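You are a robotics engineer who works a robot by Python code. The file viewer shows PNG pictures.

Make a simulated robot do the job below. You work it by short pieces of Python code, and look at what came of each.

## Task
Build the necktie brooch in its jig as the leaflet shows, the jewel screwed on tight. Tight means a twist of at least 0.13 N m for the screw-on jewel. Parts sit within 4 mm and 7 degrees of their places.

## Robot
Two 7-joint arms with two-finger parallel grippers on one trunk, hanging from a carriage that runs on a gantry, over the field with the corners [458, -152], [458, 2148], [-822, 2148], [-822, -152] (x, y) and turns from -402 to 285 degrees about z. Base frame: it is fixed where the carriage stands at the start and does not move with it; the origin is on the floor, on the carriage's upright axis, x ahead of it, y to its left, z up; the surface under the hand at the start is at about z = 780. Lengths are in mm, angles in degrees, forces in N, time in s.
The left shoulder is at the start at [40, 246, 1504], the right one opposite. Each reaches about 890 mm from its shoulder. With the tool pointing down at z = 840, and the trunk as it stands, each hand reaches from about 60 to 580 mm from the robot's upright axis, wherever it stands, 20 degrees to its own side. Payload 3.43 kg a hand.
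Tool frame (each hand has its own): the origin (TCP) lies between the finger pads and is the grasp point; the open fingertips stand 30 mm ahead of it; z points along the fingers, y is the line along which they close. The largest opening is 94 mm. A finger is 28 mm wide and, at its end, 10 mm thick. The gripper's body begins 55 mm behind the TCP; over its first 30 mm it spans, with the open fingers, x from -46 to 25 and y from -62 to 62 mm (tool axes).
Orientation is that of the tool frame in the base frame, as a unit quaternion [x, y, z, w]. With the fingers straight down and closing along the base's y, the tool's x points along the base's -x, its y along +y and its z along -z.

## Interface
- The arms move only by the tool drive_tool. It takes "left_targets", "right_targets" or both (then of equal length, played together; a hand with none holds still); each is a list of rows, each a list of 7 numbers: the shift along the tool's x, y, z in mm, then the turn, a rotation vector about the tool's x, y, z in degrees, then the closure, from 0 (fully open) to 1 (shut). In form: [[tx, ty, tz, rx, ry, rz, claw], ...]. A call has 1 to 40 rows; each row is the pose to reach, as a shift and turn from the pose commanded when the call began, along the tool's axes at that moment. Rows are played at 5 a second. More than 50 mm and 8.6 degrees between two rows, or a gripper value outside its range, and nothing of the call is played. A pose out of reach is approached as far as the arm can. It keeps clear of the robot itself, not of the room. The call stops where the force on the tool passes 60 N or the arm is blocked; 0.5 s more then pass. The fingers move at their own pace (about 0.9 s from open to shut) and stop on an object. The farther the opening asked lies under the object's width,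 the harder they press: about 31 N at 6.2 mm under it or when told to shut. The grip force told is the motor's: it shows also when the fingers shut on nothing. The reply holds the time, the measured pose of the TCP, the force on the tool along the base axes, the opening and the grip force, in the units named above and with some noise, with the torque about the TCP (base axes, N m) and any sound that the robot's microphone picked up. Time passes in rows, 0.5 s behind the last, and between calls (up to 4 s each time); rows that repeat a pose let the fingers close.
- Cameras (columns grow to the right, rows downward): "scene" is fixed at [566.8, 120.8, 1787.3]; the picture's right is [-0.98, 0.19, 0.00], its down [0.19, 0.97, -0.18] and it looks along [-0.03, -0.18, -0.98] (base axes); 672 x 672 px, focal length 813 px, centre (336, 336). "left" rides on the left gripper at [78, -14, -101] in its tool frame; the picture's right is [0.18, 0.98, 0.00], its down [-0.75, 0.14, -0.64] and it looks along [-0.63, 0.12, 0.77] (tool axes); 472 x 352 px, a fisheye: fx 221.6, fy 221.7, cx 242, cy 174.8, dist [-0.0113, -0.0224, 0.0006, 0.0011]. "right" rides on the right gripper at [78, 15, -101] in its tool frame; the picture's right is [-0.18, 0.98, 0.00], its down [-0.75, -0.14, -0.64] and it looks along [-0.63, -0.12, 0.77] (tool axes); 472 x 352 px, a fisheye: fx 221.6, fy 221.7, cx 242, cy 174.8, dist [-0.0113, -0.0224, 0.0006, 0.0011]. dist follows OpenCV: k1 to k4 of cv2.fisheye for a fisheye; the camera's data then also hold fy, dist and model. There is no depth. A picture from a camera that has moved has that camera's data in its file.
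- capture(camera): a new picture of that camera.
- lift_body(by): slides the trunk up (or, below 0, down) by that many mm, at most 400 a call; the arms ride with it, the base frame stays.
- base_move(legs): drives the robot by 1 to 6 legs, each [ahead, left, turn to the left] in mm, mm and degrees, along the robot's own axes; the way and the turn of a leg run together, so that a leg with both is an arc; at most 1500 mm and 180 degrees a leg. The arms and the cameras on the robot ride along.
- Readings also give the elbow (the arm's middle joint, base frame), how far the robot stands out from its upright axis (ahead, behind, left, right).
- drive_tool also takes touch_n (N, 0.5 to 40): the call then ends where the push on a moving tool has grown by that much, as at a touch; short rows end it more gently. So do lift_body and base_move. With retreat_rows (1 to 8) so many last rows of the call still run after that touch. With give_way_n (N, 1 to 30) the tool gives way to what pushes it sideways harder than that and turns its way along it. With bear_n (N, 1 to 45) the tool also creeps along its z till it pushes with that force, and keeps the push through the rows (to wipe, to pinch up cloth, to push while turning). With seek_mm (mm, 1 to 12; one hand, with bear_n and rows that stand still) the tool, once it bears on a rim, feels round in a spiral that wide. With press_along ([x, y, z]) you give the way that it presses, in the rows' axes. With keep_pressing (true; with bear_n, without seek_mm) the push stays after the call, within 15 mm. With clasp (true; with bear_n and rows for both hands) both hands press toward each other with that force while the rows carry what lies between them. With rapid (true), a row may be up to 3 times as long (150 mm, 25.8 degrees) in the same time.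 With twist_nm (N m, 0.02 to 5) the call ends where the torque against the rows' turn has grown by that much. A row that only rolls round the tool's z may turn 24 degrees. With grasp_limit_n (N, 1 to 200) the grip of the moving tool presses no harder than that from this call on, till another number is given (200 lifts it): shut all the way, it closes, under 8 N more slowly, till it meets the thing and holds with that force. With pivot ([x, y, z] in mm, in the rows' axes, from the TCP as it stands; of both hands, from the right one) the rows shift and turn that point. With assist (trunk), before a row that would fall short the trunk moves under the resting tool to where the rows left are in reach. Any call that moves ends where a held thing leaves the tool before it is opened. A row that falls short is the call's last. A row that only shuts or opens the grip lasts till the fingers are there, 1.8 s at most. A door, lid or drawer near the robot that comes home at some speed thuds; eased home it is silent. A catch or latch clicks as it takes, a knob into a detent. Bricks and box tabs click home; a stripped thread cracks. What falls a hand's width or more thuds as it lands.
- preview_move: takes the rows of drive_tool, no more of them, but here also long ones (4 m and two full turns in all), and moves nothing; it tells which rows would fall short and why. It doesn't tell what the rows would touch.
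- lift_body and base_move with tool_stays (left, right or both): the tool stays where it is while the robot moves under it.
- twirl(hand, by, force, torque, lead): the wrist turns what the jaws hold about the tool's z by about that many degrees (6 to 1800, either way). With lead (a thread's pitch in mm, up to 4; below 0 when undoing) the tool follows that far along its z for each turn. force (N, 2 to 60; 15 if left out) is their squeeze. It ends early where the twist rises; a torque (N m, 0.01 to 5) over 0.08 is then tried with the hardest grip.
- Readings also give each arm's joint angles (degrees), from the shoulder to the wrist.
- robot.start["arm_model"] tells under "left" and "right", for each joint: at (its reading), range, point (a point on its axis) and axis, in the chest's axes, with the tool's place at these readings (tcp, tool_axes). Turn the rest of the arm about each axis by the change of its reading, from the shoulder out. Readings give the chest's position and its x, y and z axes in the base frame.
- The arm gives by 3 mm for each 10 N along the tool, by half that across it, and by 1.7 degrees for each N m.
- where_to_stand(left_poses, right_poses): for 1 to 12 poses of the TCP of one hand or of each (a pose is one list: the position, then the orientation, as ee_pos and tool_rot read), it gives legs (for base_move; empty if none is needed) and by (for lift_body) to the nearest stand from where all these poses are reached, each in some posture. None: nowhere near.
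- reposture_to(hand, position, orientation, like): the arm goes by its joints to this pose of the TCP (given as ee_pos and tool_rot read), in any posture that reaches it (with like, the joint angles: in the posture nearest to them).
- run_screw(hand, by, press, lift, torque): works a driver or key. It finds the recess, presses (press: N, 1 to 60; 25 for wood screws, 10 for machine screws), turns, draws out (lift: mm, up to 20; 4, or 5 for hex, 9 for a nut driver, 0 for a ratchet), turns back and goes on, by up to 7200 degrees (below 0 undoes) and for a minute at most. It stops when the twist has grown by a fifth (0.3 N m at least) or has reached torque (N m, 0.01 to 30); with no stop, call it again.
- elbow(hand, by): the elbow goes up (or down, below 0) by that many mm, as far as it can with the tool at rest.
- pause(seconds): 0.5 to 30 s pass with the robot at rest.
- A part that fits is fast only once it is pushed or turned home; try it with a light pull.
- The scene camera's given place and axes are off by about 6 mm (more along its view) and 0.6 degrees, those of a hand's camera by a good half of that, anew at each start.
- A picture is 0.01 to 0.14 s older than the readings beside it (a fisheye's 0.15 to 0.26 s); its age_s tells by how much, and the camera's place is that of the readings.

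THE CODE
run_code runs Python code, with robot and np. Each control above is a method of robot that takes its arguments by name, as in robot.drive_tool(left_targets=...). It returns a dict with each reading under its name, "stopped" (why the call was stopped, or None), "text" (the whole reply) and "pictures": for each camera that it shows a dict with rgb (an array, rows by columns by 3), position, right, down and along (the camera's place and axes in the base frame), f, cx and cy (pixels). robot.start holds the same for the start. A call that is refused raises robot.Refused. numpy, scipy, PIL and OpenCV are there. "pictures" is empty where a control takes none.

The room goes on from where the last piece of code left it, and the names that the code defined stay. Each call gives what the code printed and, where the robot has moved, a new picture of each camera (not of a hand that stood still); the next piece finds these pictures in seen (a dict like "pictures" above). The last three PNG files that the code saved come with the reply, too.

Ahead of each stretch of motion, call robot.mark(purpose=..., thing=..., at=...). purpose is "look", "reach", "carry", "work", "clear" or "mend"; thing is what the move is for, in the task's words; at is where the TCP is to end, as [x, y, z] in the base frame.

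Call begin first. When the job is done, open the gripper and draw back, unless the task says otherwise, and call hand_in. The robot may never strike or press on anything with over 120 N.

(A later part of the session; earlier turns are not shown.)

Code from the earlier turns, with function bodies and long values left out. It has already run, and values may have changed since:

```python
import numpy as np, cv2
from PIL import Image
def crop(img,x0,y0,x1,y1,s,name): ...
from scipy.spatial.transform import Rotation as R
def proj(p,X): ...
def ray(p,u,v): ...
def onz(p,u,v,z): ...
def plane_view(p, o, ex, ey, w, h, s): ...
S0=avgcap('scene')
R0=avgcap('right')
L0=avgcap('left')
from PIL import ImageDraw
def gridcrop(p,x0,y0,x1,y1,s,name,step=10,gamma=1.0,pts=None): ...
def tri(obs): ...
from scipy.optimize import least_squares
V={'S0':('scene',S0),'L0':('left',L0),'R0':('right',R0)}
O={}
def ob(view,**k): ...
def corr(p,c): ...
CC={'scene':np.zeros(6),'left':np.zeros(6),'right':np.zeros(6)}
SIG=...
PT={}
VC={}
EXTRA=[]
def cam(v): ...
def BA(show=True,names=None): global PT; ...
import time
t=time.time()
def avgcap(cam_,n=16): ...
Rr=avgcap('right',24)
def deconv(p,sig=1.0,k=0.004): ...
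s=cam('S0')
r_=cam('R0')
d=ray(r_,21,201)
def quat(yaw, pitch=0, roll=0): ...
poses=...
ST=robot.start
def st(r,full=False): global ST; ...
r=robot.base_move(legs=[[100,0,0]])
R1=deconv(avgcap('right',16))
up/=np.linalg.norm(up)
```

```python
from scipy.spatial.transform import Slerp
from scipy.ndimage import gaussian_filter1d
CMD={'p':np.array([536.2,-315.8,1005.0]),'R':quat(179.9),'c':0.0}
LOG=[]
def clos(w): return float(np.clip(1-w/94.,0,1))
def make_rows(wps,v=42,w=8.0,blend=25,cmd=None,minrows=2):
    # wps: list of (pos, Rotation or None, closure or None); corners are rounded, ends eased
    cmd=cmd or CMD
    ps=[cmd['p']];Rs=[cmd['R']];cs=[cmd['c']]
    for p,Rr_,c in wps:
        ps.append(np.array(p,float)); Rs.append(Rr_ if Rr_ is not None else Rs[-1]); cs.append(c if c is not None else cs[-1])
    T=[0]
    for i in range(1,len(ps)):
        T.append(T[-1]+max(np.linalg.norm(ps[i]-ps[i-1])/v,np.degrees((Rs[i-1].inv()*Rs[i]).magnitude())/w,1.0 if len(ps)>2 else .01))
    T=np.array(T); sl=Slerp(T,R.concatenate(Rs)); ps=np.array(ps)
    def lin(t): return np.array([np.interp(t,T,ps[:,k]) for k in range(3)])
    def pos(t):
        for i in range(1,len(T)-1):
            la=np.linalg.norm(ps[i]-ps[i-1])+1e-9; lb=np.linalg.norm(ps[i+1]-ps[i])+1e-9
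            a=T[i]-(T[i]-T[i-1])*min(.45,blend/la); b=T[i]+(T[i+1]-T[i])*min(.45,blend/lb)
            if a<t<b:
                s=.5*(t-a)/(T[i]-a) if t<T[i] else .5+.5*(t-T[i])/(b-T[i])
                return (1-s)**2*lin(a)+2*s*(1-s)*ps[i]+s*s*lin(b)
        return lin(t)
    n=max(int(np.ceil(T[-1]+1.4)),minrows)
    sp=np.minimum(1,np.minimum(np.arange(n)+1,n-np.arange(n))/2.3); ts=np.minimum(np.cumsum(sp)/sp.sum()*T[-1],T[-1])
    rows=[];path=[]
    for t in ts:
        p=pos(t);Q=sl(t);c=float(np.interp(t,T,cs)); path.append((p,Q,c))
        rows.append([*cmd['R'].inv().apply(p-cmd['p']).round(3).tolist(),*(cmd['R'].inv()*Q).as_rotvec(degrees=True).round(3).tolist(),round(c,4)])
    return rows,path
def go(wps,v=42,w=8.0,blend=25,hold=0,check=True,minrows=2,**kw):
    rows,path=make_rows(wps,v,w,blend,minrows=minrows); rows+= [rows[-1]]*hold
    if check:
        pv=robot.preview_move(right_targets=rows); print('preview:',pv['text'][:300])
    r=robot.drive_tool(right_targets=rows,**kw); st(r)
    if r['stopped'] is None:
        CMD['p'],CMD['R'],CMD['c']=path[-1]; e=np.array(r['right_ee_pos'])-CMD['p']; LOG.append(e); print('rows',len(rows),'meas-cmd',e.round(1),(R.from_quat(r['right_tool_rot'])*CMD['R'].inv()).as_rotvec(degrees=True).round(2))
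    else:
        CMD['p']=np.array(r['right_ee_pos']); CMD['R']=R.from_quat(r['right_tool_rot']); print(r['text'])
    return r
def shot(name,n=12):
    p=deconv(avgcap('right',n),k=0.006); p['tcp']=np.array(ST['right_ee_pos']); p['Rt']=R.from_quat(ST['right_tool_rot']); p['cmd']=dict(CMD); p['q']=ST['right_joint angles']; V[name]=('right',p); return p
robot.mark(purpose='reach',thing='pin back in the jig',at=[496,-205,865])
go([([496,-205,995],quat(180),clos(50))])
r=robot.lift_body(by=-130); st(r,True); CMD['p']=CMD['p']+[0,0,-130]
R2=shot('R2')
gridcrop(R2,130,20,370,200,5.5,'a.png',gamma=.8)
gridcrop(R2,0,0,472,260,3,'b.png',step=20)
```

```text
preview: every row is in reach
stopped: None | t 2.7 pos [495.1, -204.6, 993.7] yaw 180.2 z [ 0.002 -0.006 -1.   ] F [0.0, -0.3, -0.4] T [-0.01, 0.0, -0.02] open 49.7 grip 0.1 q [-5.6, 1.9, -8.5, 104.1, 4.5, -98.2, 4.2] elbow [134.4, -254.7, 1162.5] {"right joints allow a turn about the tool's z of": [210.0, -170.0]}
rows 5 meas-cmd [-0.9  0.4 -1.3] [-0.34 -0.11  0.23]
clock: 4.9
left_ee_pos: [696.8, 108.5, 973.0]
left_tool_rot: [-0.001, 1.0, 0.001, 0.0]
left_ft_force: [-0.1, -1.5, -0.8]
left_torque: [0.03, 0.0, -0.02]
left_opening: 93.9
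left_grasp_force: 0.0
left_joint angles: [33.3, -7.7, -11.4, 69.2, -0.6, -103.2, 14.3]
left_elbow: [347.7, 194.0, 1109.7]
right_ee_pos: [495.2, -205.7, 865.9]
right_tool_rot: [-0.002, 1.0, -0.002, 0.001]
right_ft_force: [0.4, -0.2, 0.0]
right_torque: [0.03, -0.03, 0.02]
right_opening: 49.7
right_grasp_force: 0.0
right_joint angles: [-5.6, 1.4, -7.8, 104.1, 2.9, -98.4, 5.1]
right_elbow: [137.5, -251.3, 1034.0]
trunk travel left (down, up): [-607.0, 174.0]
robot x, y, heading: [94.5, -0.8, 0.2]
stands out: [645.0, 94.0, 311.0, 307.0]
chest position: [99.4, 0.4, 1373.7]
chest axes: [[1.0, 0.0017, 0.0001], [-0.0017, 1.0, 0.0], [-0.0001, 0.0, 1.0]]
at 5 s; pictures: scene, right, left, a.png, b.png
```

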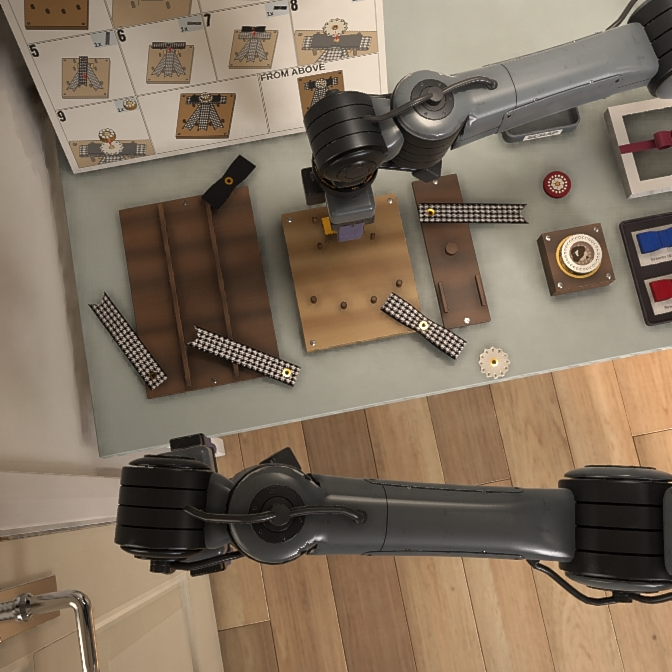

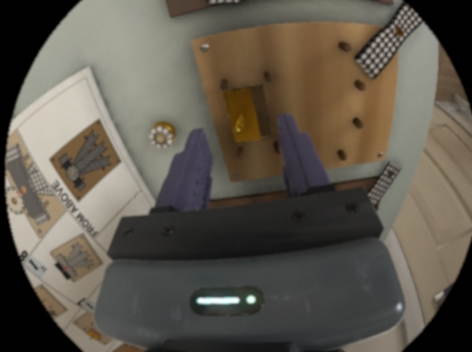

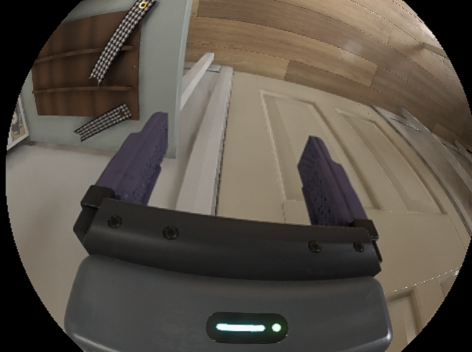

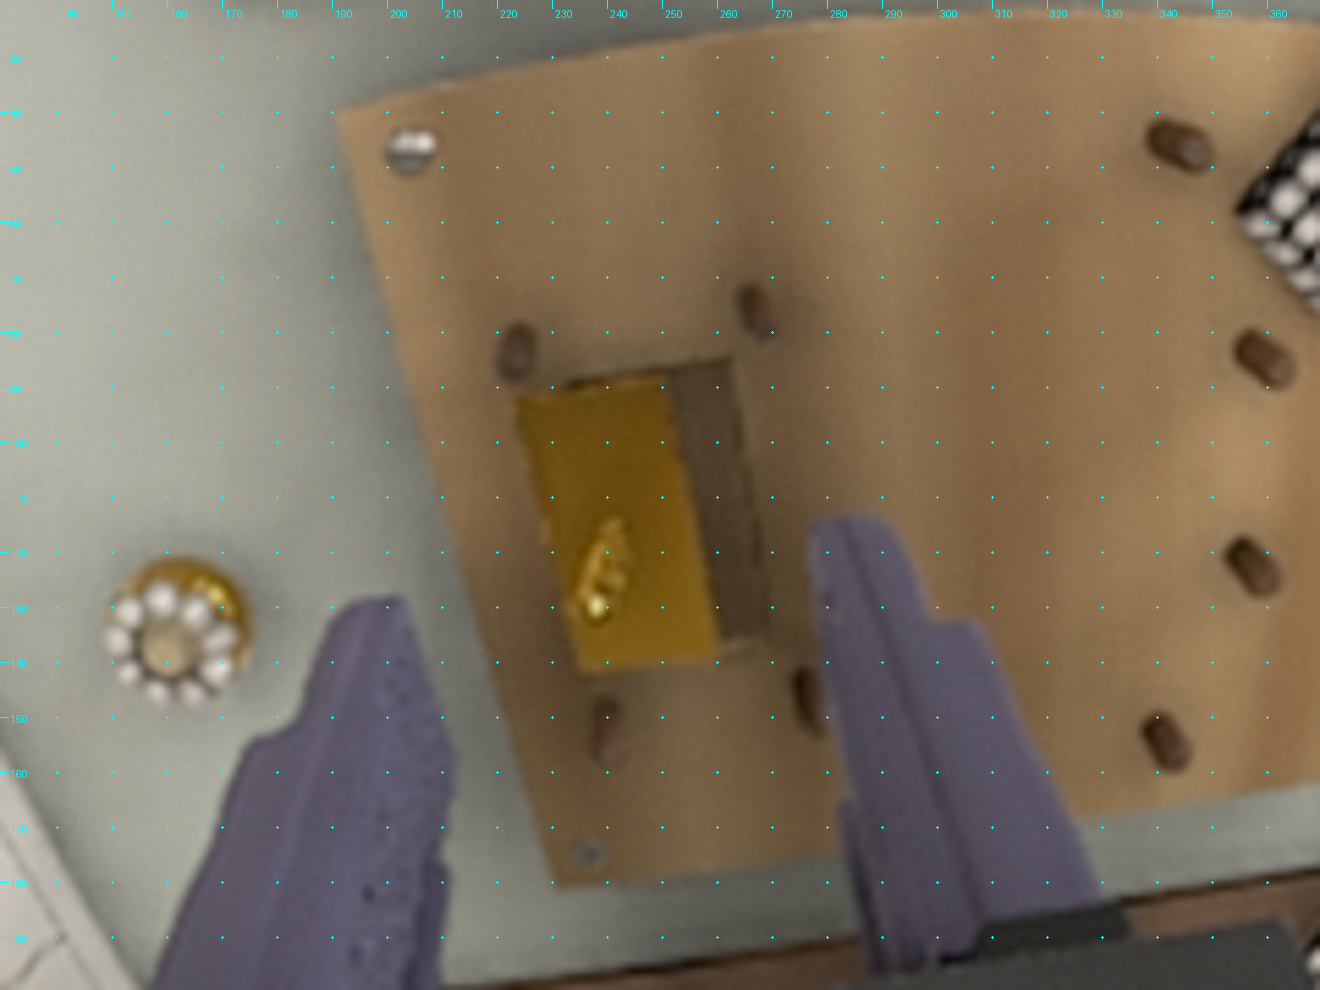

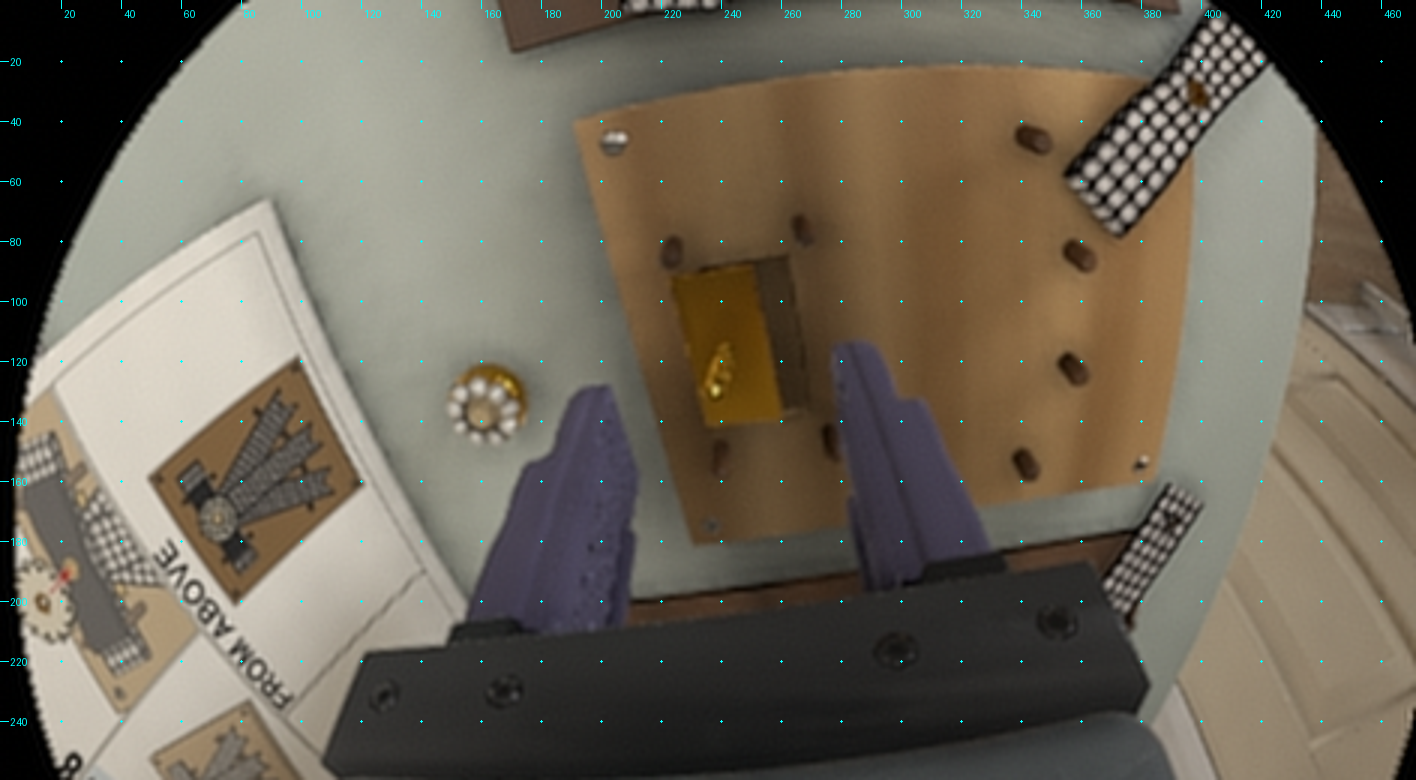

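```python
ob('R1',scA=(306.3,85.0),scC=(393.4,82.0),cA=(300,90.8),cC=(397.3,86.1),pg1=(311.6,65.7),pg2=(307.3,20.6),pg3=(334.1,64.4),pg4=(330.8,20.3),f1=(371,75.9),f2=(378.7,55.3),f3=(377.9,32.7),f4=(368.4,10.9),
   jew=(257,52),eb=(396.4,5.9),ek=(268.3,129),trB=(271.6,112.8),trA=(280.3,188.7),t2c=(400,90),t2d=(408.6,97.5),e2=(402.2,100.8),bwa=(373.7,17.5),bwb=(384,30.8),kb=(254,107.4),kc=(281.5,148.4),kd=(291.7,138.3),
   pA=(308.5,58.6),pB=(304.3,25.5),pC=(321.8,24.6),pD=(324.6,58.2),kB=(325.8,25.2),kA=(329.1,58.4),e1=(378.4,171))
ob('R2',scA=(236.7,174.7),scB=(204.3,47.2),scC=(380,153.7),cA=(230.5,181.2),cB=(190.6,39.8),cC=(384.8,159.8),pg1=(239.6,152.3),pg2=(223.6,83.7),pg4=(267.3,76.6),f1=(341.6,154.4),f2=(357.4,122.6),f3=(359.4,84.9),f4=(344.1,46),
   jew=(160.4,137.6),eb=(398.6,31),bwa=(353.8,57.8),bwb=(373.5,79),e2=(390.7,173),t2c=(389.5,160),t2d=(401,167.3),post=(237.7,130.7),
   pA=(234.9,142.2),pB=(222.6,91.8),pC=(250.7,87.3),pD=(260.4,139.5),kB=(262.3,84.4),kA=(269,137.5))
ob('S0',pA=(321.6,217.8),pB=(359.6,210.2),pC=(363.3,226),pD=(325.3,233.9),kA=(325.2,242.7),kB=(365,234.9),e1=(153,375))
ob('L0',pA=(86.8,23.8),pD=(95.6,22.4),pC=(97.2,.6))
ob('R0',pB=(312,87),pC=(326,86.5))
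import inspect
def BA(show=True,names=None,sv=(.6,.6,.6,.13,.13,.13)):
    ns=[n for n in O if len(O[n])>=2]; vs=[v for v in V if V[v][0]!='scene' and any(v in O[n] for n in ns)]
    X0=np.array([PT[n] if n in PT else tri([(cam(v),*uv) for v,uv in O[n].items()])[0] for n in ns])
    cs=list(CC)
    byv={v:([i for i,n in enumerate(ns) if v in O[n]],np.array([O[n][v] for n in ns if v in O[n]])) for v in V}
    def unp(x):
        return {c:x[6*i:6*i+6] for i,c in enumerate(cs)},{v:x[18+6*i:24+6*i] for i,v in enumerate(vs)},x[18+6*len(vs):].reshape(-1,3)
    def f(x):
        cc,vc,X=unp(x); r=[]
        for v,(ix,uv) in byv.items():
            if ix: r.append(((proj(corr(V[v][1],cc[V[v][0]]+vc.get(v,0)),X[ix])-uv)/.3).ravel())
        for c in cs: r.append(cc[c]/SIG[c])
        for v in vs: r.append(vc[v]/np.array(sv))
        d=dict(zip(ns,X))
        for e in EXTRA: r.append(np.atleast_1d(e(d,cc)))
        return np.concatenate(r)
    x0=np.concatenate([CC[c] for c in cs]+[VC.get(v,np.zeros(6)) for v in vs]+[X0.ravel()])
    s=least_squares(f,x0,loss='soft_l1',f_scale=2,max_nfev=25)
    cc,vc,X=unp(s.x); CC.update(cc); VC.update(vc); PT.update(dict(zip(ns,X)))
    sd=np.sqrt(np.diag(np.linalg.inv(s.jac.T@s.jac))); sc_,_,sX=unp(sd)
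    for c in cs: print(c,CC[c].round(2),'+-',sc_[c].round(2))
    if show:
        for i,n in enumerate(ns):
            bad={v:(proj(cam(v),PT[n])-uv).round(1).tolist() for v,uv in O[n].items() if np.abs(proj(cam(v),PT[n])-uv).max()>.8}
            if names is None or n in names or bad: print(n,PT[n].round(1),sX[i].round(1),bad)
BA()
print({v:c.round(2).tolist() for v,c in VC.items()})
# nominal camera in the tool frame
def intool(p):
    Ri=p['Rt'].inv(); q=dict(p); q['position']=Ri.apply(p['position']-p['tcp'])
    for k in ('right','down','along'): q[k]=Ri.apply(p[k])
    return q
T2=intool(R2); print({k:T2[k].round(4) for k in ('position','right','down','along')})
R0['tcp']=np.array(robot.start['right_ee_pos']);R0['Rt']=R.from_quat(robot.start['right_tool_rot']); T0=intool(R0); print({k:T0[k].round(4) for k in ('position','right','down','along')})
tc=corr(T2,CC['right'])
fp=lambda w:[[x,s*(w/2+t),z] for s in(-1,1) for t in (0,10) for x,z in ((14,30),(-14,30),(0,30),(14,0),(-14,0))]
gridcrop(R2,170,70,330,200,8,'a.png',gamma=.7,pts=proj(tc,fp(49.7)))
gridcrop(R1,110,90,380,220,5,'b.png',gamma=.7,pts=proj(tc,fp(94)))
S1=avgcap('scene',6); gridcrop(S1,290,160,400,260,10,'c.png',gamma=.7)
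```

```text
scene [ 1.76  0.93  0.5   0.15 -0.22  0.08] +- [3.02 3.06 3.28 0.18 0.18 0.17]
left [ 2.03  0.84  3.48 -0.07  0.28  0.3 ] +- [1.97 1.78 2.5  0.19 0.21 0.2 ]
right [-3.11  0.2  -1.63 -0.04 -0.13 -0.05] +- [2.22 1.79 2.39 0.16 0.16 0.15]
scA [ 564.4 -226.1  787.1] [2.2 2.2 2.7] {}
scB [ 431.6 -226.   787.1] [2.1 2.2 2.7] {}
scC [564.  -61.8 786.9] [2.1 2.1 2.7] {}
cA [ 573.1 -235.4  786.2] [2.2 2.2 2.7] {}
cB [ 422.1 -235.5  786.1] [2.2 2.2 2.7] {}
cC [573.  -51.8 786.3] [2.1 2.1 2.7] {}
pg1 [ 532.4 -217.   793.7] [2.2 2.2 2.7] {}
pg2 [ 463.9 -216.7  794.4] [2.1 2.2 2.7] {}
pg3 [ 532.4 -181.7  794.2] [2.1 2.1 2.7] {}
pg4 [ 463.9 -181.6  794.8] [2.1 2.1 2.7] {}
f1 [ 552.6 -114.7  792.3] [2.1 2.1 2.6] {}
f2 [ 516.9 -100.3  792.6] [2.1 2.1 2.6] {}
f3 [ 478.7 -100.4  792.3] [2.1 2.1 2.7] {}
f4 [ 443.2 -114.8  792.3] [2.1 2.1 2.6] {}
post [ 497.8 -211.4  814.6] [2.1 2.1 2.6] {}
postb [ 497.9 -206.   795.3] [2.2 2.4 3.5] {}
jew [ 504.8 -291.6  786.8] [2.2 2.3 2.7] {}
e2 [602.5 -31.6 781.3] [2.2 2.1 2.7] {}
eb [424.3 -56.2 793.4] [2.1 2.1 2.7] {}
el [344.9   3.8 776.5] [2.2 2.2 2.8] {}
e3 [ 382.9 -201.1  784.2] [2.2 2.2 2.8] {}
ek [ 631.5 -292.6  787.1] [2.3 2.3 2.8] {}
trA [ 778.7 -283.5  777.8] [2.6 2.4 2.8] {}
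trB [ 608.6 -283.8  777.8] [2.3 2.3 2.8] {}
trs [694.7 -40.1 774.4] [2.4 2.3 3.9] {}
t2a [ 705.4 -109.8  796. ] [2.4 2.3 3.4] {}
t2b [718.3 -89.7 793.2] [2.4 2.3 3.9] {}
t2c [584.1 -35.5 776.2] [2.2 2.1 2.7] {}
t2d [597.7 -13.3 779.1] [2.2 2.1 2.8] {}
t1a [ 814.  -180.9  775. ] [2.7 2.5 3.6] {}
t1b [ 836.9 -168.1  775.7] [2.8 2.5 3.7] {}
bwa [ 453.8 -105.7  791.9] [2.1 2.1 2.7] {}
bwb [473.  -86.4 793.6] [2.1 2.1 2.7] {'R1': [0.9, -0.4]}
bwc [375.2 -25.3 788.2] [2.1 2.1 2.8] {}
bwd [394.7  -6.5 790.4] [2.1 2.1 2.8] {}
sD [ 366.9 -243.6  777.9] [2.2 2.3 2.8] {}
sE [366.9 -54.3 778. ] [2.1 2.1 2.8] {}
ped [ 367.3 -148.4  786.6] [2.2 2.2 2.8] {}
ka [ 611.8 -329.4  778.4] [2.4 2.4 2.9] {}
kb [ 594.  -309.7  777.1] [2.3 2.3 2.9] {}
kc [ 669.5 -274.8  792.8] [2.4 2.3 2.8] {}
kd [ 652.9 -255.9  790.6] [2.3 2.3 2.8] {}
pA [ 522.5 -219.5  790.1] [2.2 2.2 2.7] {}
pB [ 472.  -219.7  789.2] [2.1 2.2 2.7] {'R0': [-1.0, 0.8]}
pC [ 471.5 -196.1  792.9] [2.1 2.1 2.7] {}
pD [ 522.4 -195.6  792.4] [2.2 2.1 2.7] {}
kB [ 472.1 -186.5  787. ] [2.1 2.1 2.8] {}
kA [ 524.1 -187.   787.9] [2.2 2.1 2.8] {'S0': [-0.4, -0.9]}
e1 [766.7 -59.8 782.1] [2.5 2.2 2.9] {}
{'L0': [0.14, 0.06, 0.12, -0.02, 0.07, 0.07], 'R0': [0.19, 1.58, -0.17, -0.09, 0.04, -0.12], 'R1': [0.21, -0.7, -0.05, 0.13, 0.05, 0.01], 'R2': [-0.66, -0.35, 0.16, -0.04, -0.14, 0.09]}
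{'position': array([  76.73  ,   17.3062, -100.4231]), 'right': array([-1.852e-01,  9.827e-01, -5.000e-04]), 'down': array([-0.7536, -0.1423, -0.6416]), 'along': array([-0.6307, -0.1186,  0.767 ])}
{'position': array([ 78.4708,  14.657 , -99.9   ]), 'right': array([-1.871e-01,  9.823e-01, -3.000e-04]), 'down': array([-0.7525, -0.1434, -0.6427]), 'along': array([-0.6315, -0.12  ,  0.7661])}
at 5 s; pictures: a.png, b.png, c.png
```

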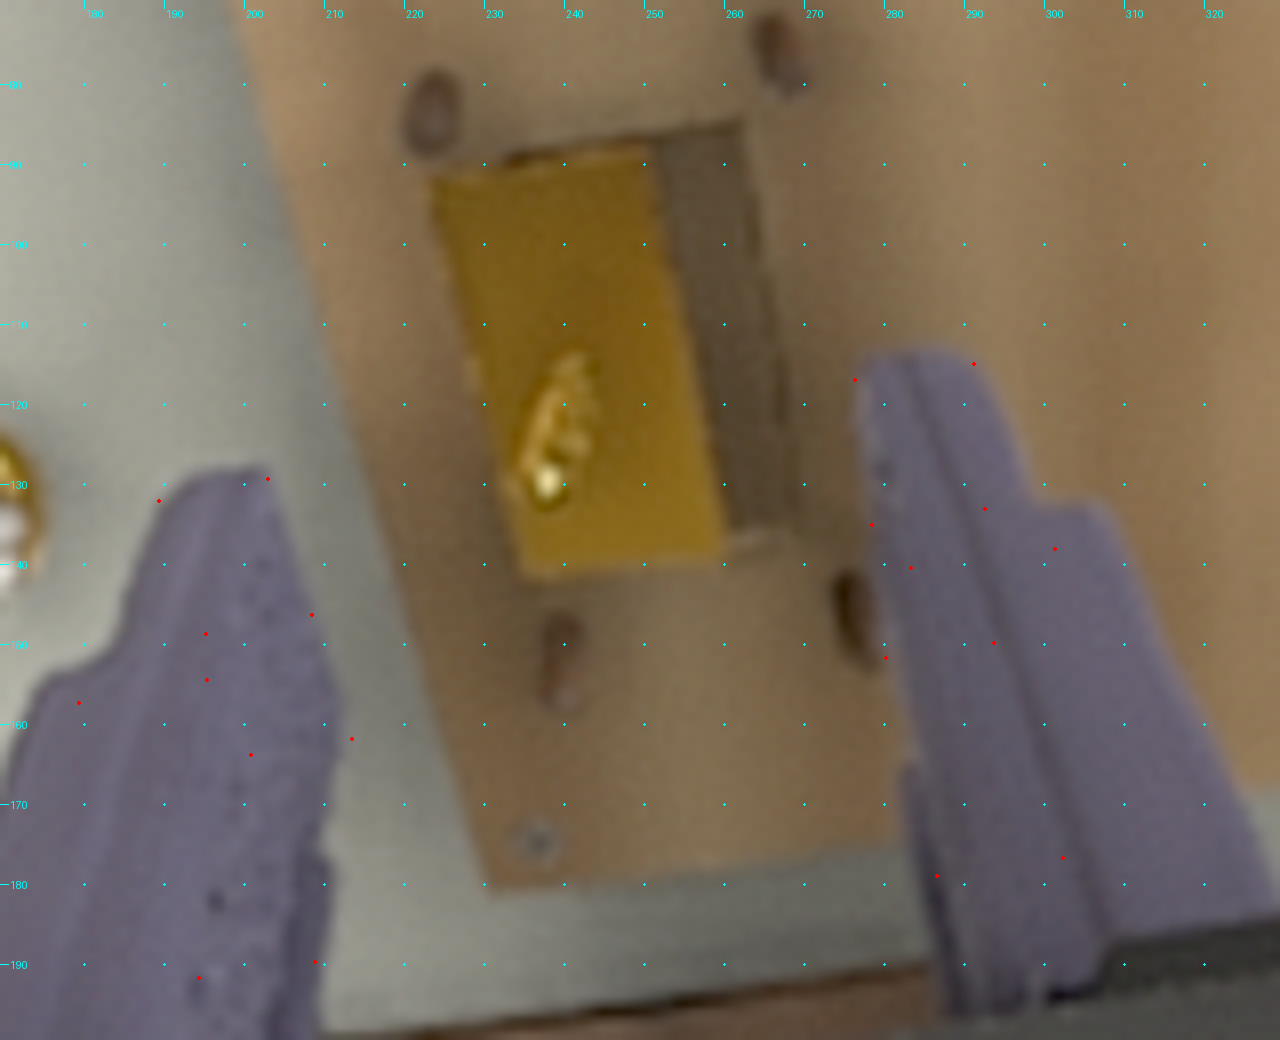

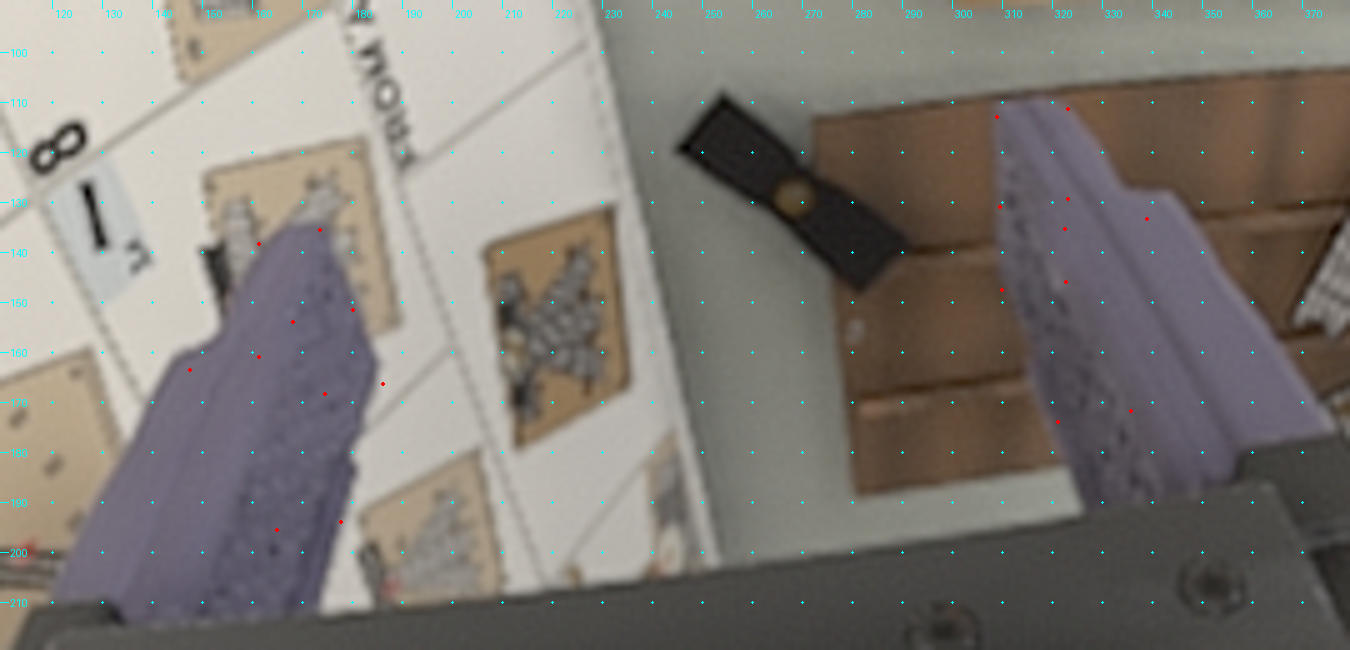

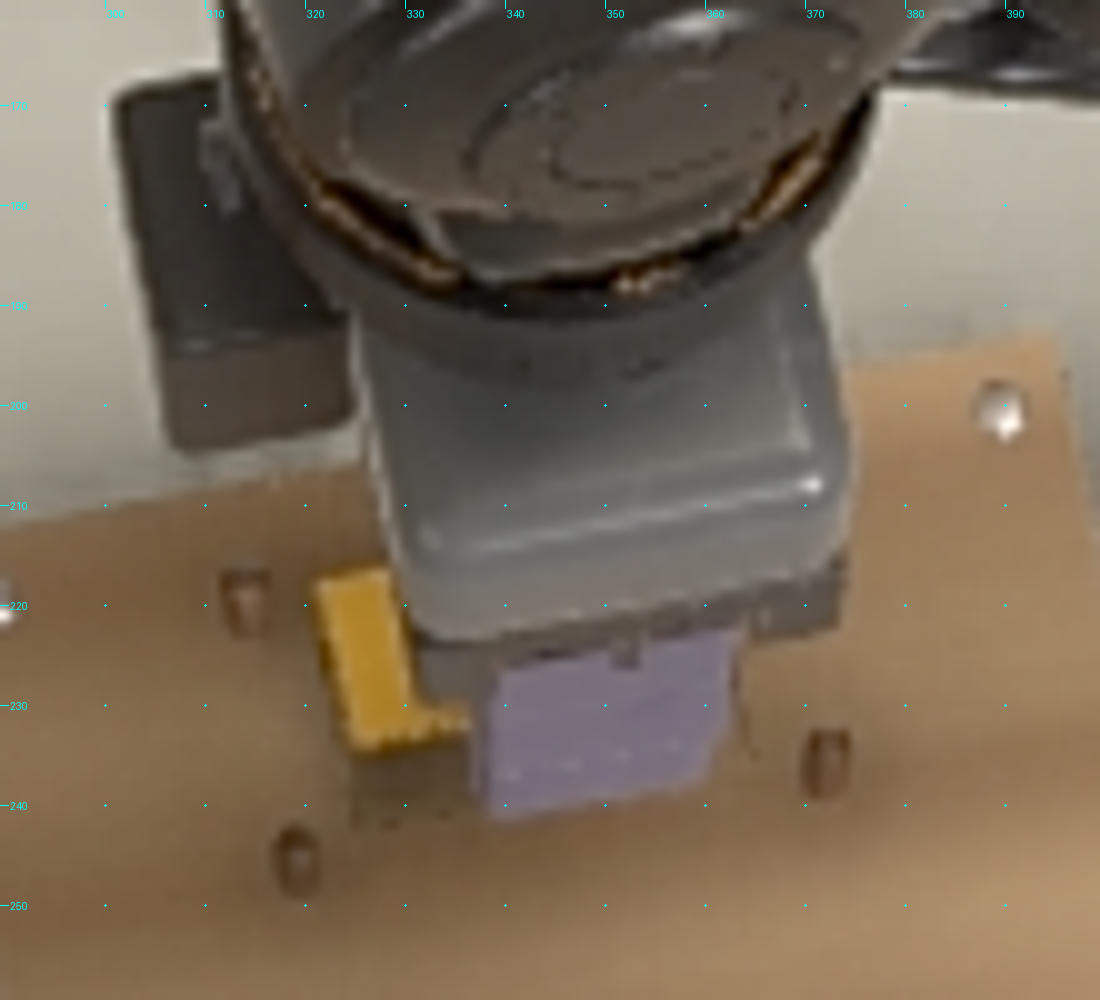

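```python
Mn=np.array([[-0.1855,0.9826,0],[-0.7530,-0.1422,-0.6424],[-0.6312,-0.1192,0.7664]]).T; U_,_,W_=np.linalg.svd(Mn); Mn=U_@W_
TN=dict(T0); TN['position']=np.array([78.2,14.8,-100.6]); TN['right'],TN['down'],TN['along']=Mn.T
def setpose(p,usecmd=True):
    if 'raw' not in p: p['raw']={k:p[k].copy() for k in ('position','right','down','along')}
    w=p['raw']; Rc=R.from_matrix(np.stack([w['right'],w['down'],w['along']],1)@Mn.T); pc=w['position']-Rc.apply(TN['position'])
    ps=[pc,p['tcp']];Rs=[Rc,p['Rt']]
    print('cam-derived',pc.round(1),'read',p['tcp'],'rot diff',(Rc*p['Rt'].inv()).as_rotvec(degrees=True).round(2),'cmd',p['cmd']['p'].round(1) if 'cmd' in p else None)
    if usecmd and 'cmd' in p: ps.append(p['cmd']['p']); Rs.append(p['cmd']['R'])
    p['P']=np.mean(ps,0); p['Q']=R.concatenate(Rs).mean()
    p['position']=p['P']+p['Q'].apply(TN['position'])
    for k in ('right','down','along'): p[k]=p['Q'].apply(TN[k])
R1['tcp']=np.array([536.8,-316.0,1005.9]);R1['Rt']=R.from_quat([-0.002,1,0,0])
for p in (R0,R1,R2): setpose(p)
q=dict(seen['right']); q['tcp']=R2['tcp'];q['Rt']=R2['Rt']; setpose(q)
FO=[((13.6,-24.85,30),(202.5,127.8)),((-13.6,-24.85,30),(212,158.5)),((13.6,24.85,30),(276.3,113.8)),((13.6,-47,30),(173.3,134)),((-13.6,-47,30),(184.8,162.5)),((13.6,47,30),(308.5,109.5)),((-13.6,47,30),(309,144))]
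EXTRA.append(lambda d,cc:((proj(corr(TN,cc['right']),np.array([f[0] for f in FO]))-np.array([f[1] for f in FO]))/[.6,1.5]).ravel())
BA(names=['cA','cB','cC','pg1','pg2','pg3','pg4','post','pA','pB','pC','pD','kA','kB','trA','el','t1a'])
print((proj(corr(TN,CC['right']),np.array([f[0] for f in FO]))-np.array([f[1] for f in FO])).round(1).tolist())
print({v:c.round(2).tolist() for v,c in VC.items()})
AM=robot.start['arm_model']['right']
def fk(q,AM=AM):
    T=np.eye(4)
    for i in range(7):
        Ri=R.from_rotvec(np.array(AM['axis'][i])/np.linalg.norm(AM['axis'][i])*np.radians(q[i]-AM['at'][i])).as_matrix(); A=np.eye(4);A[:3,:3]=Ri;A[:3,3]=np.array(AM['point'][i])-Ri@AM['point'][i]; T=T@A
    return T[:3,:3]@AM['tcp']+T[:3,3],T[:3,:3]@np.array(AM['tool_axes']).T
print(fk(ST['right_joint angles'])[0]@np.array(ST['chest axes'])+ST['chest position'])
```

```text
cam-derived [ 437.3 -315.3 1003.9] read [ 437.5 -315.1 1004.6] rot diff [ 0.01 -0.03 -0.09] cmd None
cam-derived [ 537.8 -315.7 1004.9] read [ 536.8 -316.  1005.9] rot diff [ 0.05  0.07 -0.  ] cmd None
cam-derived [ 496.6 -203.1  865.6] read [ 495.2 -205.7  865.9] rot diff [0.03 0.05 0.02] cmd [ 496. -205.  865.]
cam-derived [ 496.6 -203.1  865.6] read [ 495.2 -205.7  865.9] rot diff [0.03 0.05 0.02] cmd None
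scene [ 1.64  1.39  2.56  0.1  -0.32  0.02] +- [2.94 2.99 3.03 0.17 0.17 0.16]
left [ 2.35  1.73  4.4  -0.14  0.31  0.24] +- [1.61 1.61 1.88 0.19 0.2  0.18]
right [ 0.2   2.58 -0.28 -0.08 -0.11 -0.15] +- [0.46 0.58 0.67 0.16 0.15 0.15]
cA [ 575.3 -233.4  787.8] [1.  0.7 1.3] {}
cB [ 424.9 -233.6  787.7] [0.8 0.6 1.4] {}
cC [574.9 -50.6 787.9] [1.1 1.  1.3] {}
pg1 [ 534.7 -215.1  795.3] [0.9 0.6 1.4] {}
pg2 [ 466.5 -214.9  796. ] [0.8 0.6 1.4] {}
pg3 [ 534.7 -179.9  795.8] [0.9 0.7 1.4] {}
pg4 [ 466.4 -180.   796.4] [0.8 0.6 1.4] {}
post [ 500.2 -209.6  816.1] [0.9 0.6 1.3] {}
el [347.7   4.5 777.9] [1.1 1.2 1.6] {}
trA [ 780.2 -281.1  779.7] [1.6 1.1 1.5] {}
t1a [ 815.2 -178.8  776.9] [1.8 1.5 2.8] {}
bwb [475.4 -85.1 795.1] [0.9 0.9 1.4] {'R1': [0.9, -0.4]}
pA [ 524.8 -217.6  791.7] [0.9 0.6 1.4] {}
pB [ 474.6 -217.8  790.7] [0.8 0.6 1.5] {'R0': [-1.0, 0.8]}
pC [ 474.  -194.4  794.5] [0.8 0.6 1.4] {}
pD [ 524.7 -193.8  794. ] [0.9 0.6 1.4] {}
kB [ 474.6 -184.8  788.6] [0.8 0.6 1.5] {}
kA [ 526.5 -185.2  789.5] [0.9 0.7 1.5] {'S0': [-0.4, -0.9]}
[[-0.1, -1.0], [0.6, 0.1], [-0.6, 0.7], [-0.4, -1.0], [0.4, 0.7], [-0.1, 0.9], [0.4, 0.4]]
{'L0': [0.16, 0.12, 0.14, -0.04, 0.07, 0.06], 'R0': [-0.08, 1.31, -0.11, -0.08, -0.03, -0.1], 'R1': [0.16, -0.97, 0.11, 0.16, 0.03, 0.01], 'R2': [-0.33, -0.15, -0.09, -0.05, -0.08, 0.05]}
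[ 496.39895375 -203.82967764  865.12754327]
at 5 s; pictures: none, as the robot has not moved
```

```python
def fkb(r):
    p,M=fk(r['right_joint angles']); A=np.array(r['chest axes']); return p@A+r['chest position'],R.from_matrix(A.T@M)
def shot(name,n=12):
    p=deconv(avgcap('right',n),k=0.006); p['tcp']=np.array(ST['right_ee_pos']); p['Rt']=R.from_quat(ST['right_tool_rot']); p['cmd']=dict(CMD); p['st']=ST; V[name]=('right',p)
    w=p['raw']={k:p[k].copy() for k in ('position','right','down','along')}
    Rc=R.from_matrix(np.stack([w['right'],w['down'],w['along']],1)@Mn.T); pc=w['position']-Rc.apply(TN['position']); pf,Rf=fkb(ST)
    p['P']=.2*pc+.2*p['tcp']+.4*pf+.2*CMD['p']; p['Q']=R.concatenate([Rc,p['Rt'],Rf]).mean(); p['pf']=pf; p['pc']=pc
    print(name,'cmd',CMD['p'].round(1),'| cam',(pc-CMD['p']).round(1),'read',(p['tcp']-CMD['p']).round(1),'fk',(pf-CMD['p']).round(1),'rot',(p['Q']*CMD['R'].inv()).as_rotvec(degrees=True).round(2),'chest',ST['chest position'])
    p['position']=p['P']+p['Q'].apply(TN['position'])
    for k in ('right','down','along'): p[k]=p['Q'].apply(TN[k])
    return p
def grip(c,**kw):
    r=robot.drive_tool(right_targets=[[0,0,0,0,0,0,c]],**kw); CMD['c']=c; st(r); return r
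robot.mark(purpose='reach',thing='pin back, by its post',at=[500,-208,829])
go([([500,-208,829],quat(180),clos(20))],v=14)
grip(1.0)
R3=shot('R3')
gridcrop(R3,150,60,340,215,7,'a.png',gamma=.7)
gridcrop(R3,0,0,472,260,3,'b.png',step=20)
```

```text
preview: every row is in reach
stopped: None | t 6.1 pos [500.7, -206.4, 829.9] yaw 180.1 z [-0.     0.006 -1.   ] F [0.1, 0.2, 0.3] T [-0.02, 0.01, -0.01] open 20.2 grip 0.1 q [-5.0, 0.4, -6.5, 97.7, 2.5, -92.6, 3.9] elbow [138.2, -244.2, 1034.2] {"right joints allow a turn about the tool's z of": [230.0, -240.0]}
rows 4 meas-cmd [0.7 1.6 0.9] [ 0.34 -0.    0.11]
stopped: None | t 6.8 pos [500.5, -205.9, 830.1] yaw 180.1 z [ 0.002  0.    -1.   ] F [-0.6, -1.0, 0.9] T [0.02, 0.02, 0.0] open 3.1 grip 31.1 q [-4.9, 0.8, -7.0, 97.7, 2.7, -92.7, 4.3] elbow [139.4, -246.9, 1032.6] {'left_mean force': [-0.02, 0.16, -0.03], 'right_mean force': [0.18, 0.07, 0.25], "right joints allow a turn about the tool's z of": [230.0, -240.0]}
R3 cmd [ 500. -208.  829.] | cam [ 2.   1.9 -1.8] read [0.5 2.1 1.1] fk [1.8 2.5 0.4] rot [-0.04 -0.01  0.17] chest [99.4, 0.4, 1373.6]
at 7 s; pictures: scene, right, a.png, b.png
```

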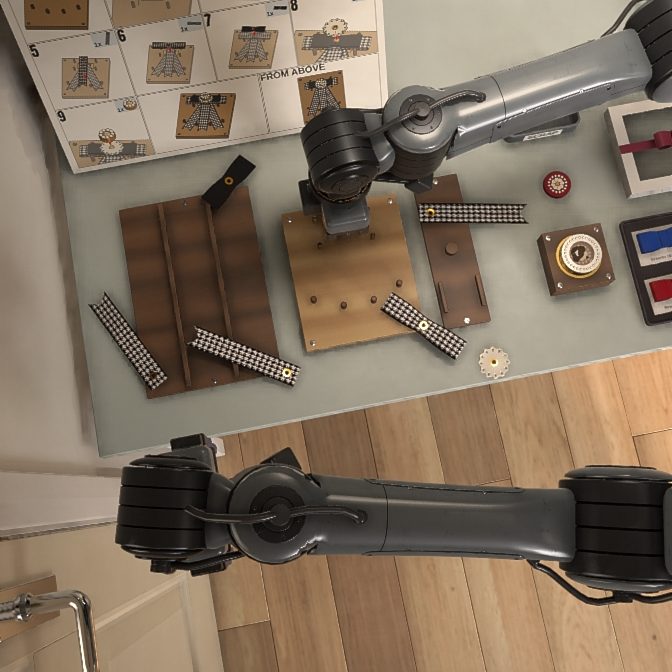

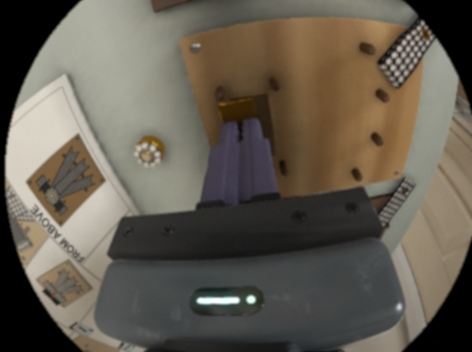

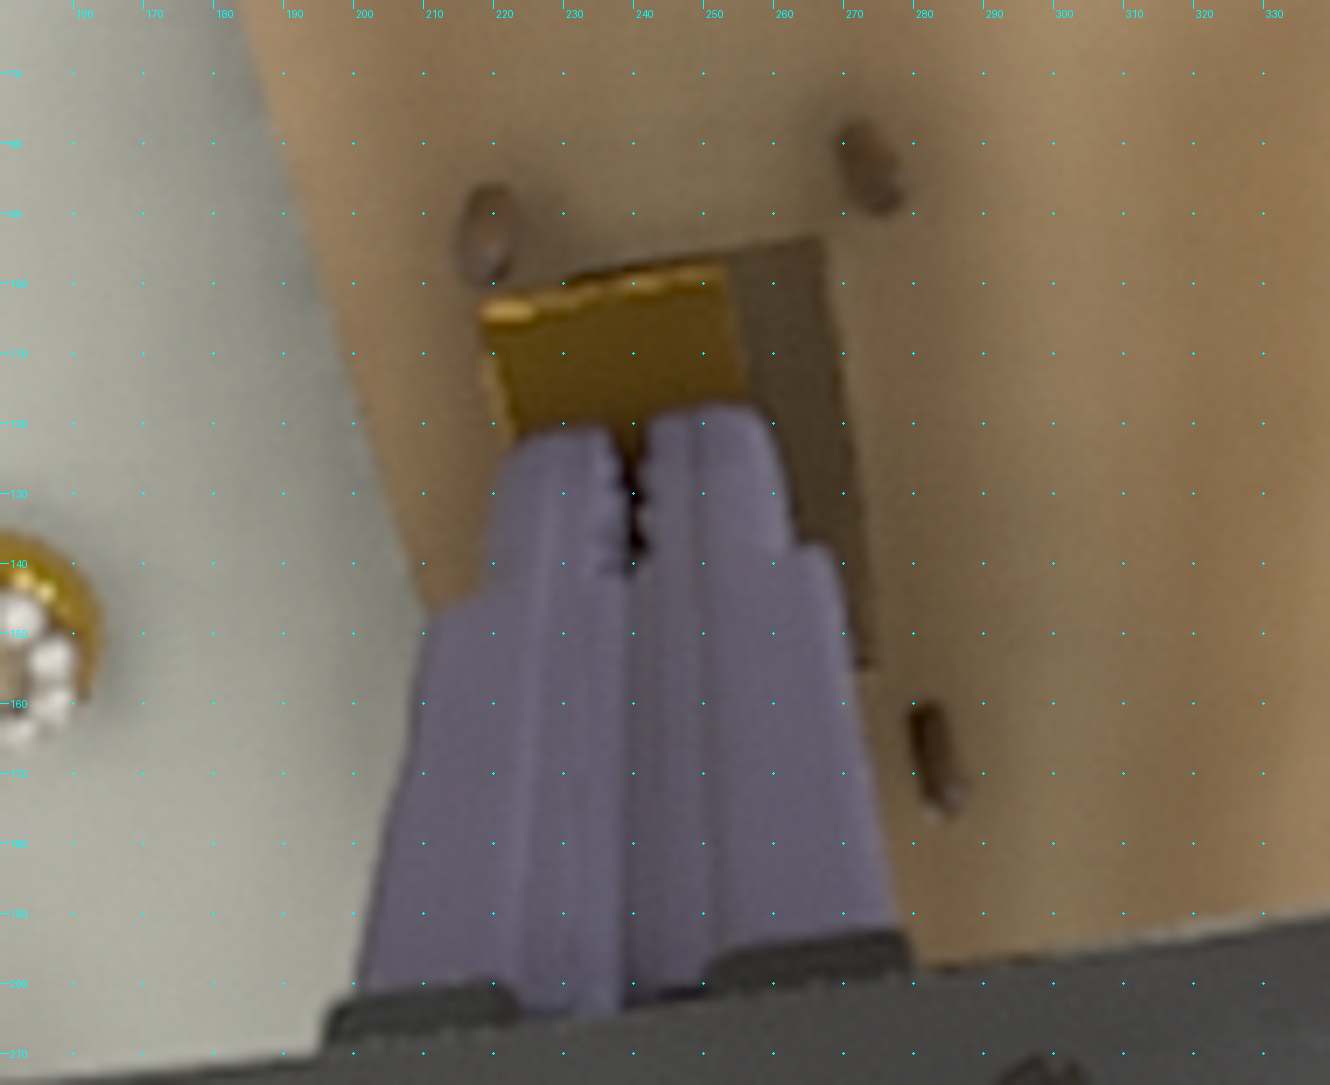

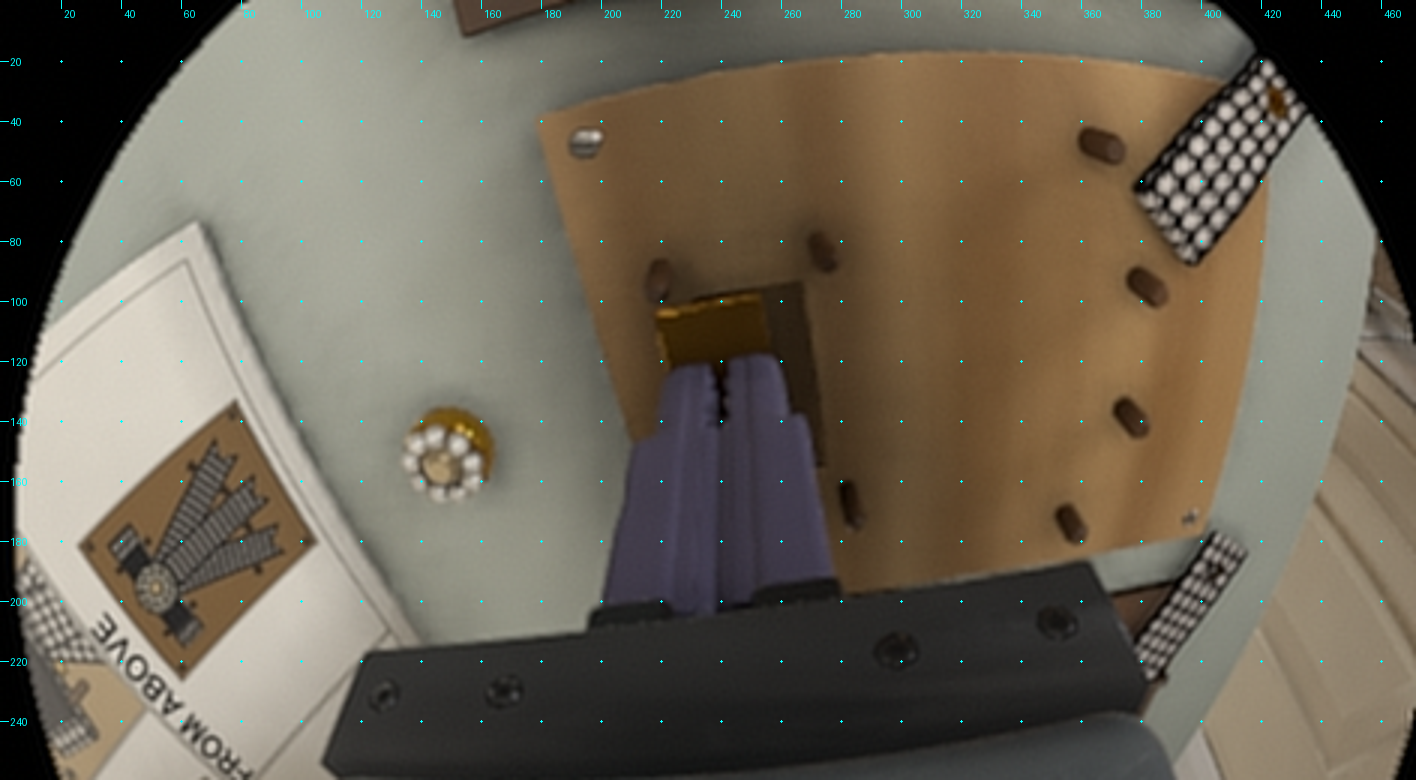

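```python
CMD['p']=CMD['p']+[1.0,1.8,0.1]
ob('R3',scB=(194.7,47.1),scC=(396.3,172.2),cB=(178,38.5),cC=(401.5,177.8),pg2=(219.2,93.1),pg3=(283.3,168.1),pg4=(273.8,83.4),f1=(356.7,174.2),f2=(376.3,138.6),f3=(381.8,95.1),f4=(366.8,48.1),
   jew=(146.4,155.7),bwa=(376.7,62.3),bwb=(397.7,88.2),e2=(404,190.7),kB=(267,93.4),kA=(274,154.2),eb=(425.3,33.7))
FO.append(((13.6,0,30),(238.8,119.6)))
BA(names=['cA','cB','cC','pg1','pg2','pg3','pg4','post','pA','pB','pC','pD','kA','kB'])
print((proj(corr(TN,CC['right']),np.array([f[0] for f in FO]))-np.array([f[1] for f in FO])).round(1).tolist())
print({v:c.round(2).tolist() for v,c in VC.items()})
c=cam('R3')
for z in (791,793,795): print(z,onz(c,218.2,104.5,z).round(1),onz(c,253.3,99.3,z).round(1),onz(c,222,122,z).round(1),onz(c,256.2,116,z).round(1))
print(onz(c,267,93.4,788).round(1),onz(c,230,99,788).round(1))
def tcp_of(v):
    c=cam(v); t=corr(TN,CC['right']); Q=np.stack([c['right'],c['down'],c['along']],1)@np.stack([t['right'],t['down'],t['along']],1).T
    return c['position']-Q@t['position'],R.from_matrix(Q)
print(tcp_of('R3')[0])
def top(v,ctr,w,h,s,name,gamma=.75,step=10,pts=(),circ=()):
    c=cam(v) if isinstance(v,str) else v
    a=plane_view(c,ctr,[-1,0,0],[0,1,0],w,h,s); a=(255*(a/255.)**gamma).astype(np.uint8); im=Image.fromarray(a); d=ImageDraw.Draw(im)
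    px=lambda x,y:((ctr[0]-x+w/2)*s-.5,(y-ctr[1]+h/2)*s-.5)
    xs=np.arange(np.ceil((ctr[0]-w/2)/step)*step,ctr[0]+w/2,step); ys=np.arange(np.ceil((ctr[1]-h/2)/step)*step,ctr[1]+h/2,step)
    for x in xs:
        d.text((px(x,0)[0]-8,2),'%d'%x,fill=(0,255,255))
        for y in ys: X,Y=px(x,y); d.ellipse([X-1,Y-1,X+1,Y+1],fill=(0,255,255))
    for y in ys: d.text((2,px(0,y)[1]-5),'%d'%y,fill=(0,255,255))
    for x,y in pts: X,Y=px(x,y); d.ellipse([X-2,Y-2,X+2,Y+2],fill=(255,0,0))
    for x,y,r in circ: X,Y=px(x,y); d.ellipse([X-r*s,Y-r*s,X+r*s,Y+r*s],outline=(255,0,0))
    if name: im.save(name)
    return im
top('R3',[490,-200,793],70,60,14,'a.png',step=5)
top('R3',[490,-200,788],70,60,14,'b.png',step=5)
```

```text
scene [ 1.89  1.13  2.86  0.1  -0.34  0.03] +- [2.95 2.94 2.71 0.17 0.16 0.16]
left [ 2.12  1.75  4.43 -0.15  0.3   0.23] +- [1.5  1.58 1.86 0.19 0.2  0.18]
right [ 0.31  2.69 -0.26 -0.06 -0.16 -0.2 ] +- [0.43 0.55 0.67 0.15 0.15 0.14]
cA [ 575.3 -233.5  788.2] [0.9 0.6 1.1] {}
cB [ 425.4 -233.7  788.1] [0.7 0.5 1.1] {}
cC [575.1 -50.8 788.4] [0.9 0.8 1.1] {}
pg1 [ 534.9 -215.3  795.5] [0.8 0.5 1.2] {}
pg2 [ 466.8 -215.   796.5] [0.7 0.5 1.2] {}
pg3 [ 534.8 -180.   796.2] [0.8 0.5 1.1] {}
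pg4 [ 466.5 -180.1  796.4] [0.7 0.5 1.2] {}
post [ 500.4 -209.7  816.3] [0.7 0.5 1.2] {}
bwb [475.4 -85.3 795.3] [0.8 0.7 1.1] {'R1': [0.9, -0.5]}
pA [ 525.  -217.7  791.9] [0.8 0.5 1.2] {}
pB [ 474.8 -218.   791. ] [0.7 0.5 1.3] {'R0': [-1.1, 0.8]}
pC [ 474.2 -194.6  794.7] [0.7 0.5 1.2] {}
pD [ 524.9 -194.   794.2] [0.8 0.5 1.2] {}
kB [ 474.9 -184.9  789.2] [0.7 0.5 1.3] {}
kA [ 526.7 -185.4  788. ] [0.8 0.5 1.3] {'R2': [0.3, -1.2]}
[[-0.0, -1.1], [0.7, 0.0], [-0.5, 0.6], [-0.3, -1.1], [0.4, 0.6], [-0.0, 0.8], [0.5, 0.4], [-0.4, 0.5]]
{'L0': [0.14, 0.12, 0.14, -0.04, 0.07, 0.06], 'R0': [-0.02, 1.47, -0.12, -0.11, -0.01, -0.09], 'R1': [0.21, -0.87, 0.07, 0.13, 0.04, 0.03], 'R2': [-0.43, -0.05, -0.04, -0.09, -0.06, 0.05], 'R3': [0.01, -0.2, -0.01, 0.08, -0.07, -0.05]}
791 [ 476.6 -218.4  791. ] [ 477.2 -194.6  791. ] [ 490.2 -218.9  791. ] [ 489.9 -194.6  791. ]
793 [ 475.8 -218.1  793. ] [ 476.5 -194.6  793. ] [ 489.2 -218.5  793. ] [ 488.9 -194.6  793. ]
795 [ 475.1 -217.7  795. ] [ 475.7 -194.5  795. ] [ 488.3 -218.1  795. ] [ 488.  -194.5  795. ]
[ 475.5 -184.9  788. ] [ 475.3 -210.2  788. ]
[ 500.87254079 -206.31868653  828.7685281 ]
at 7 s; pictures: a.png, b.png
```

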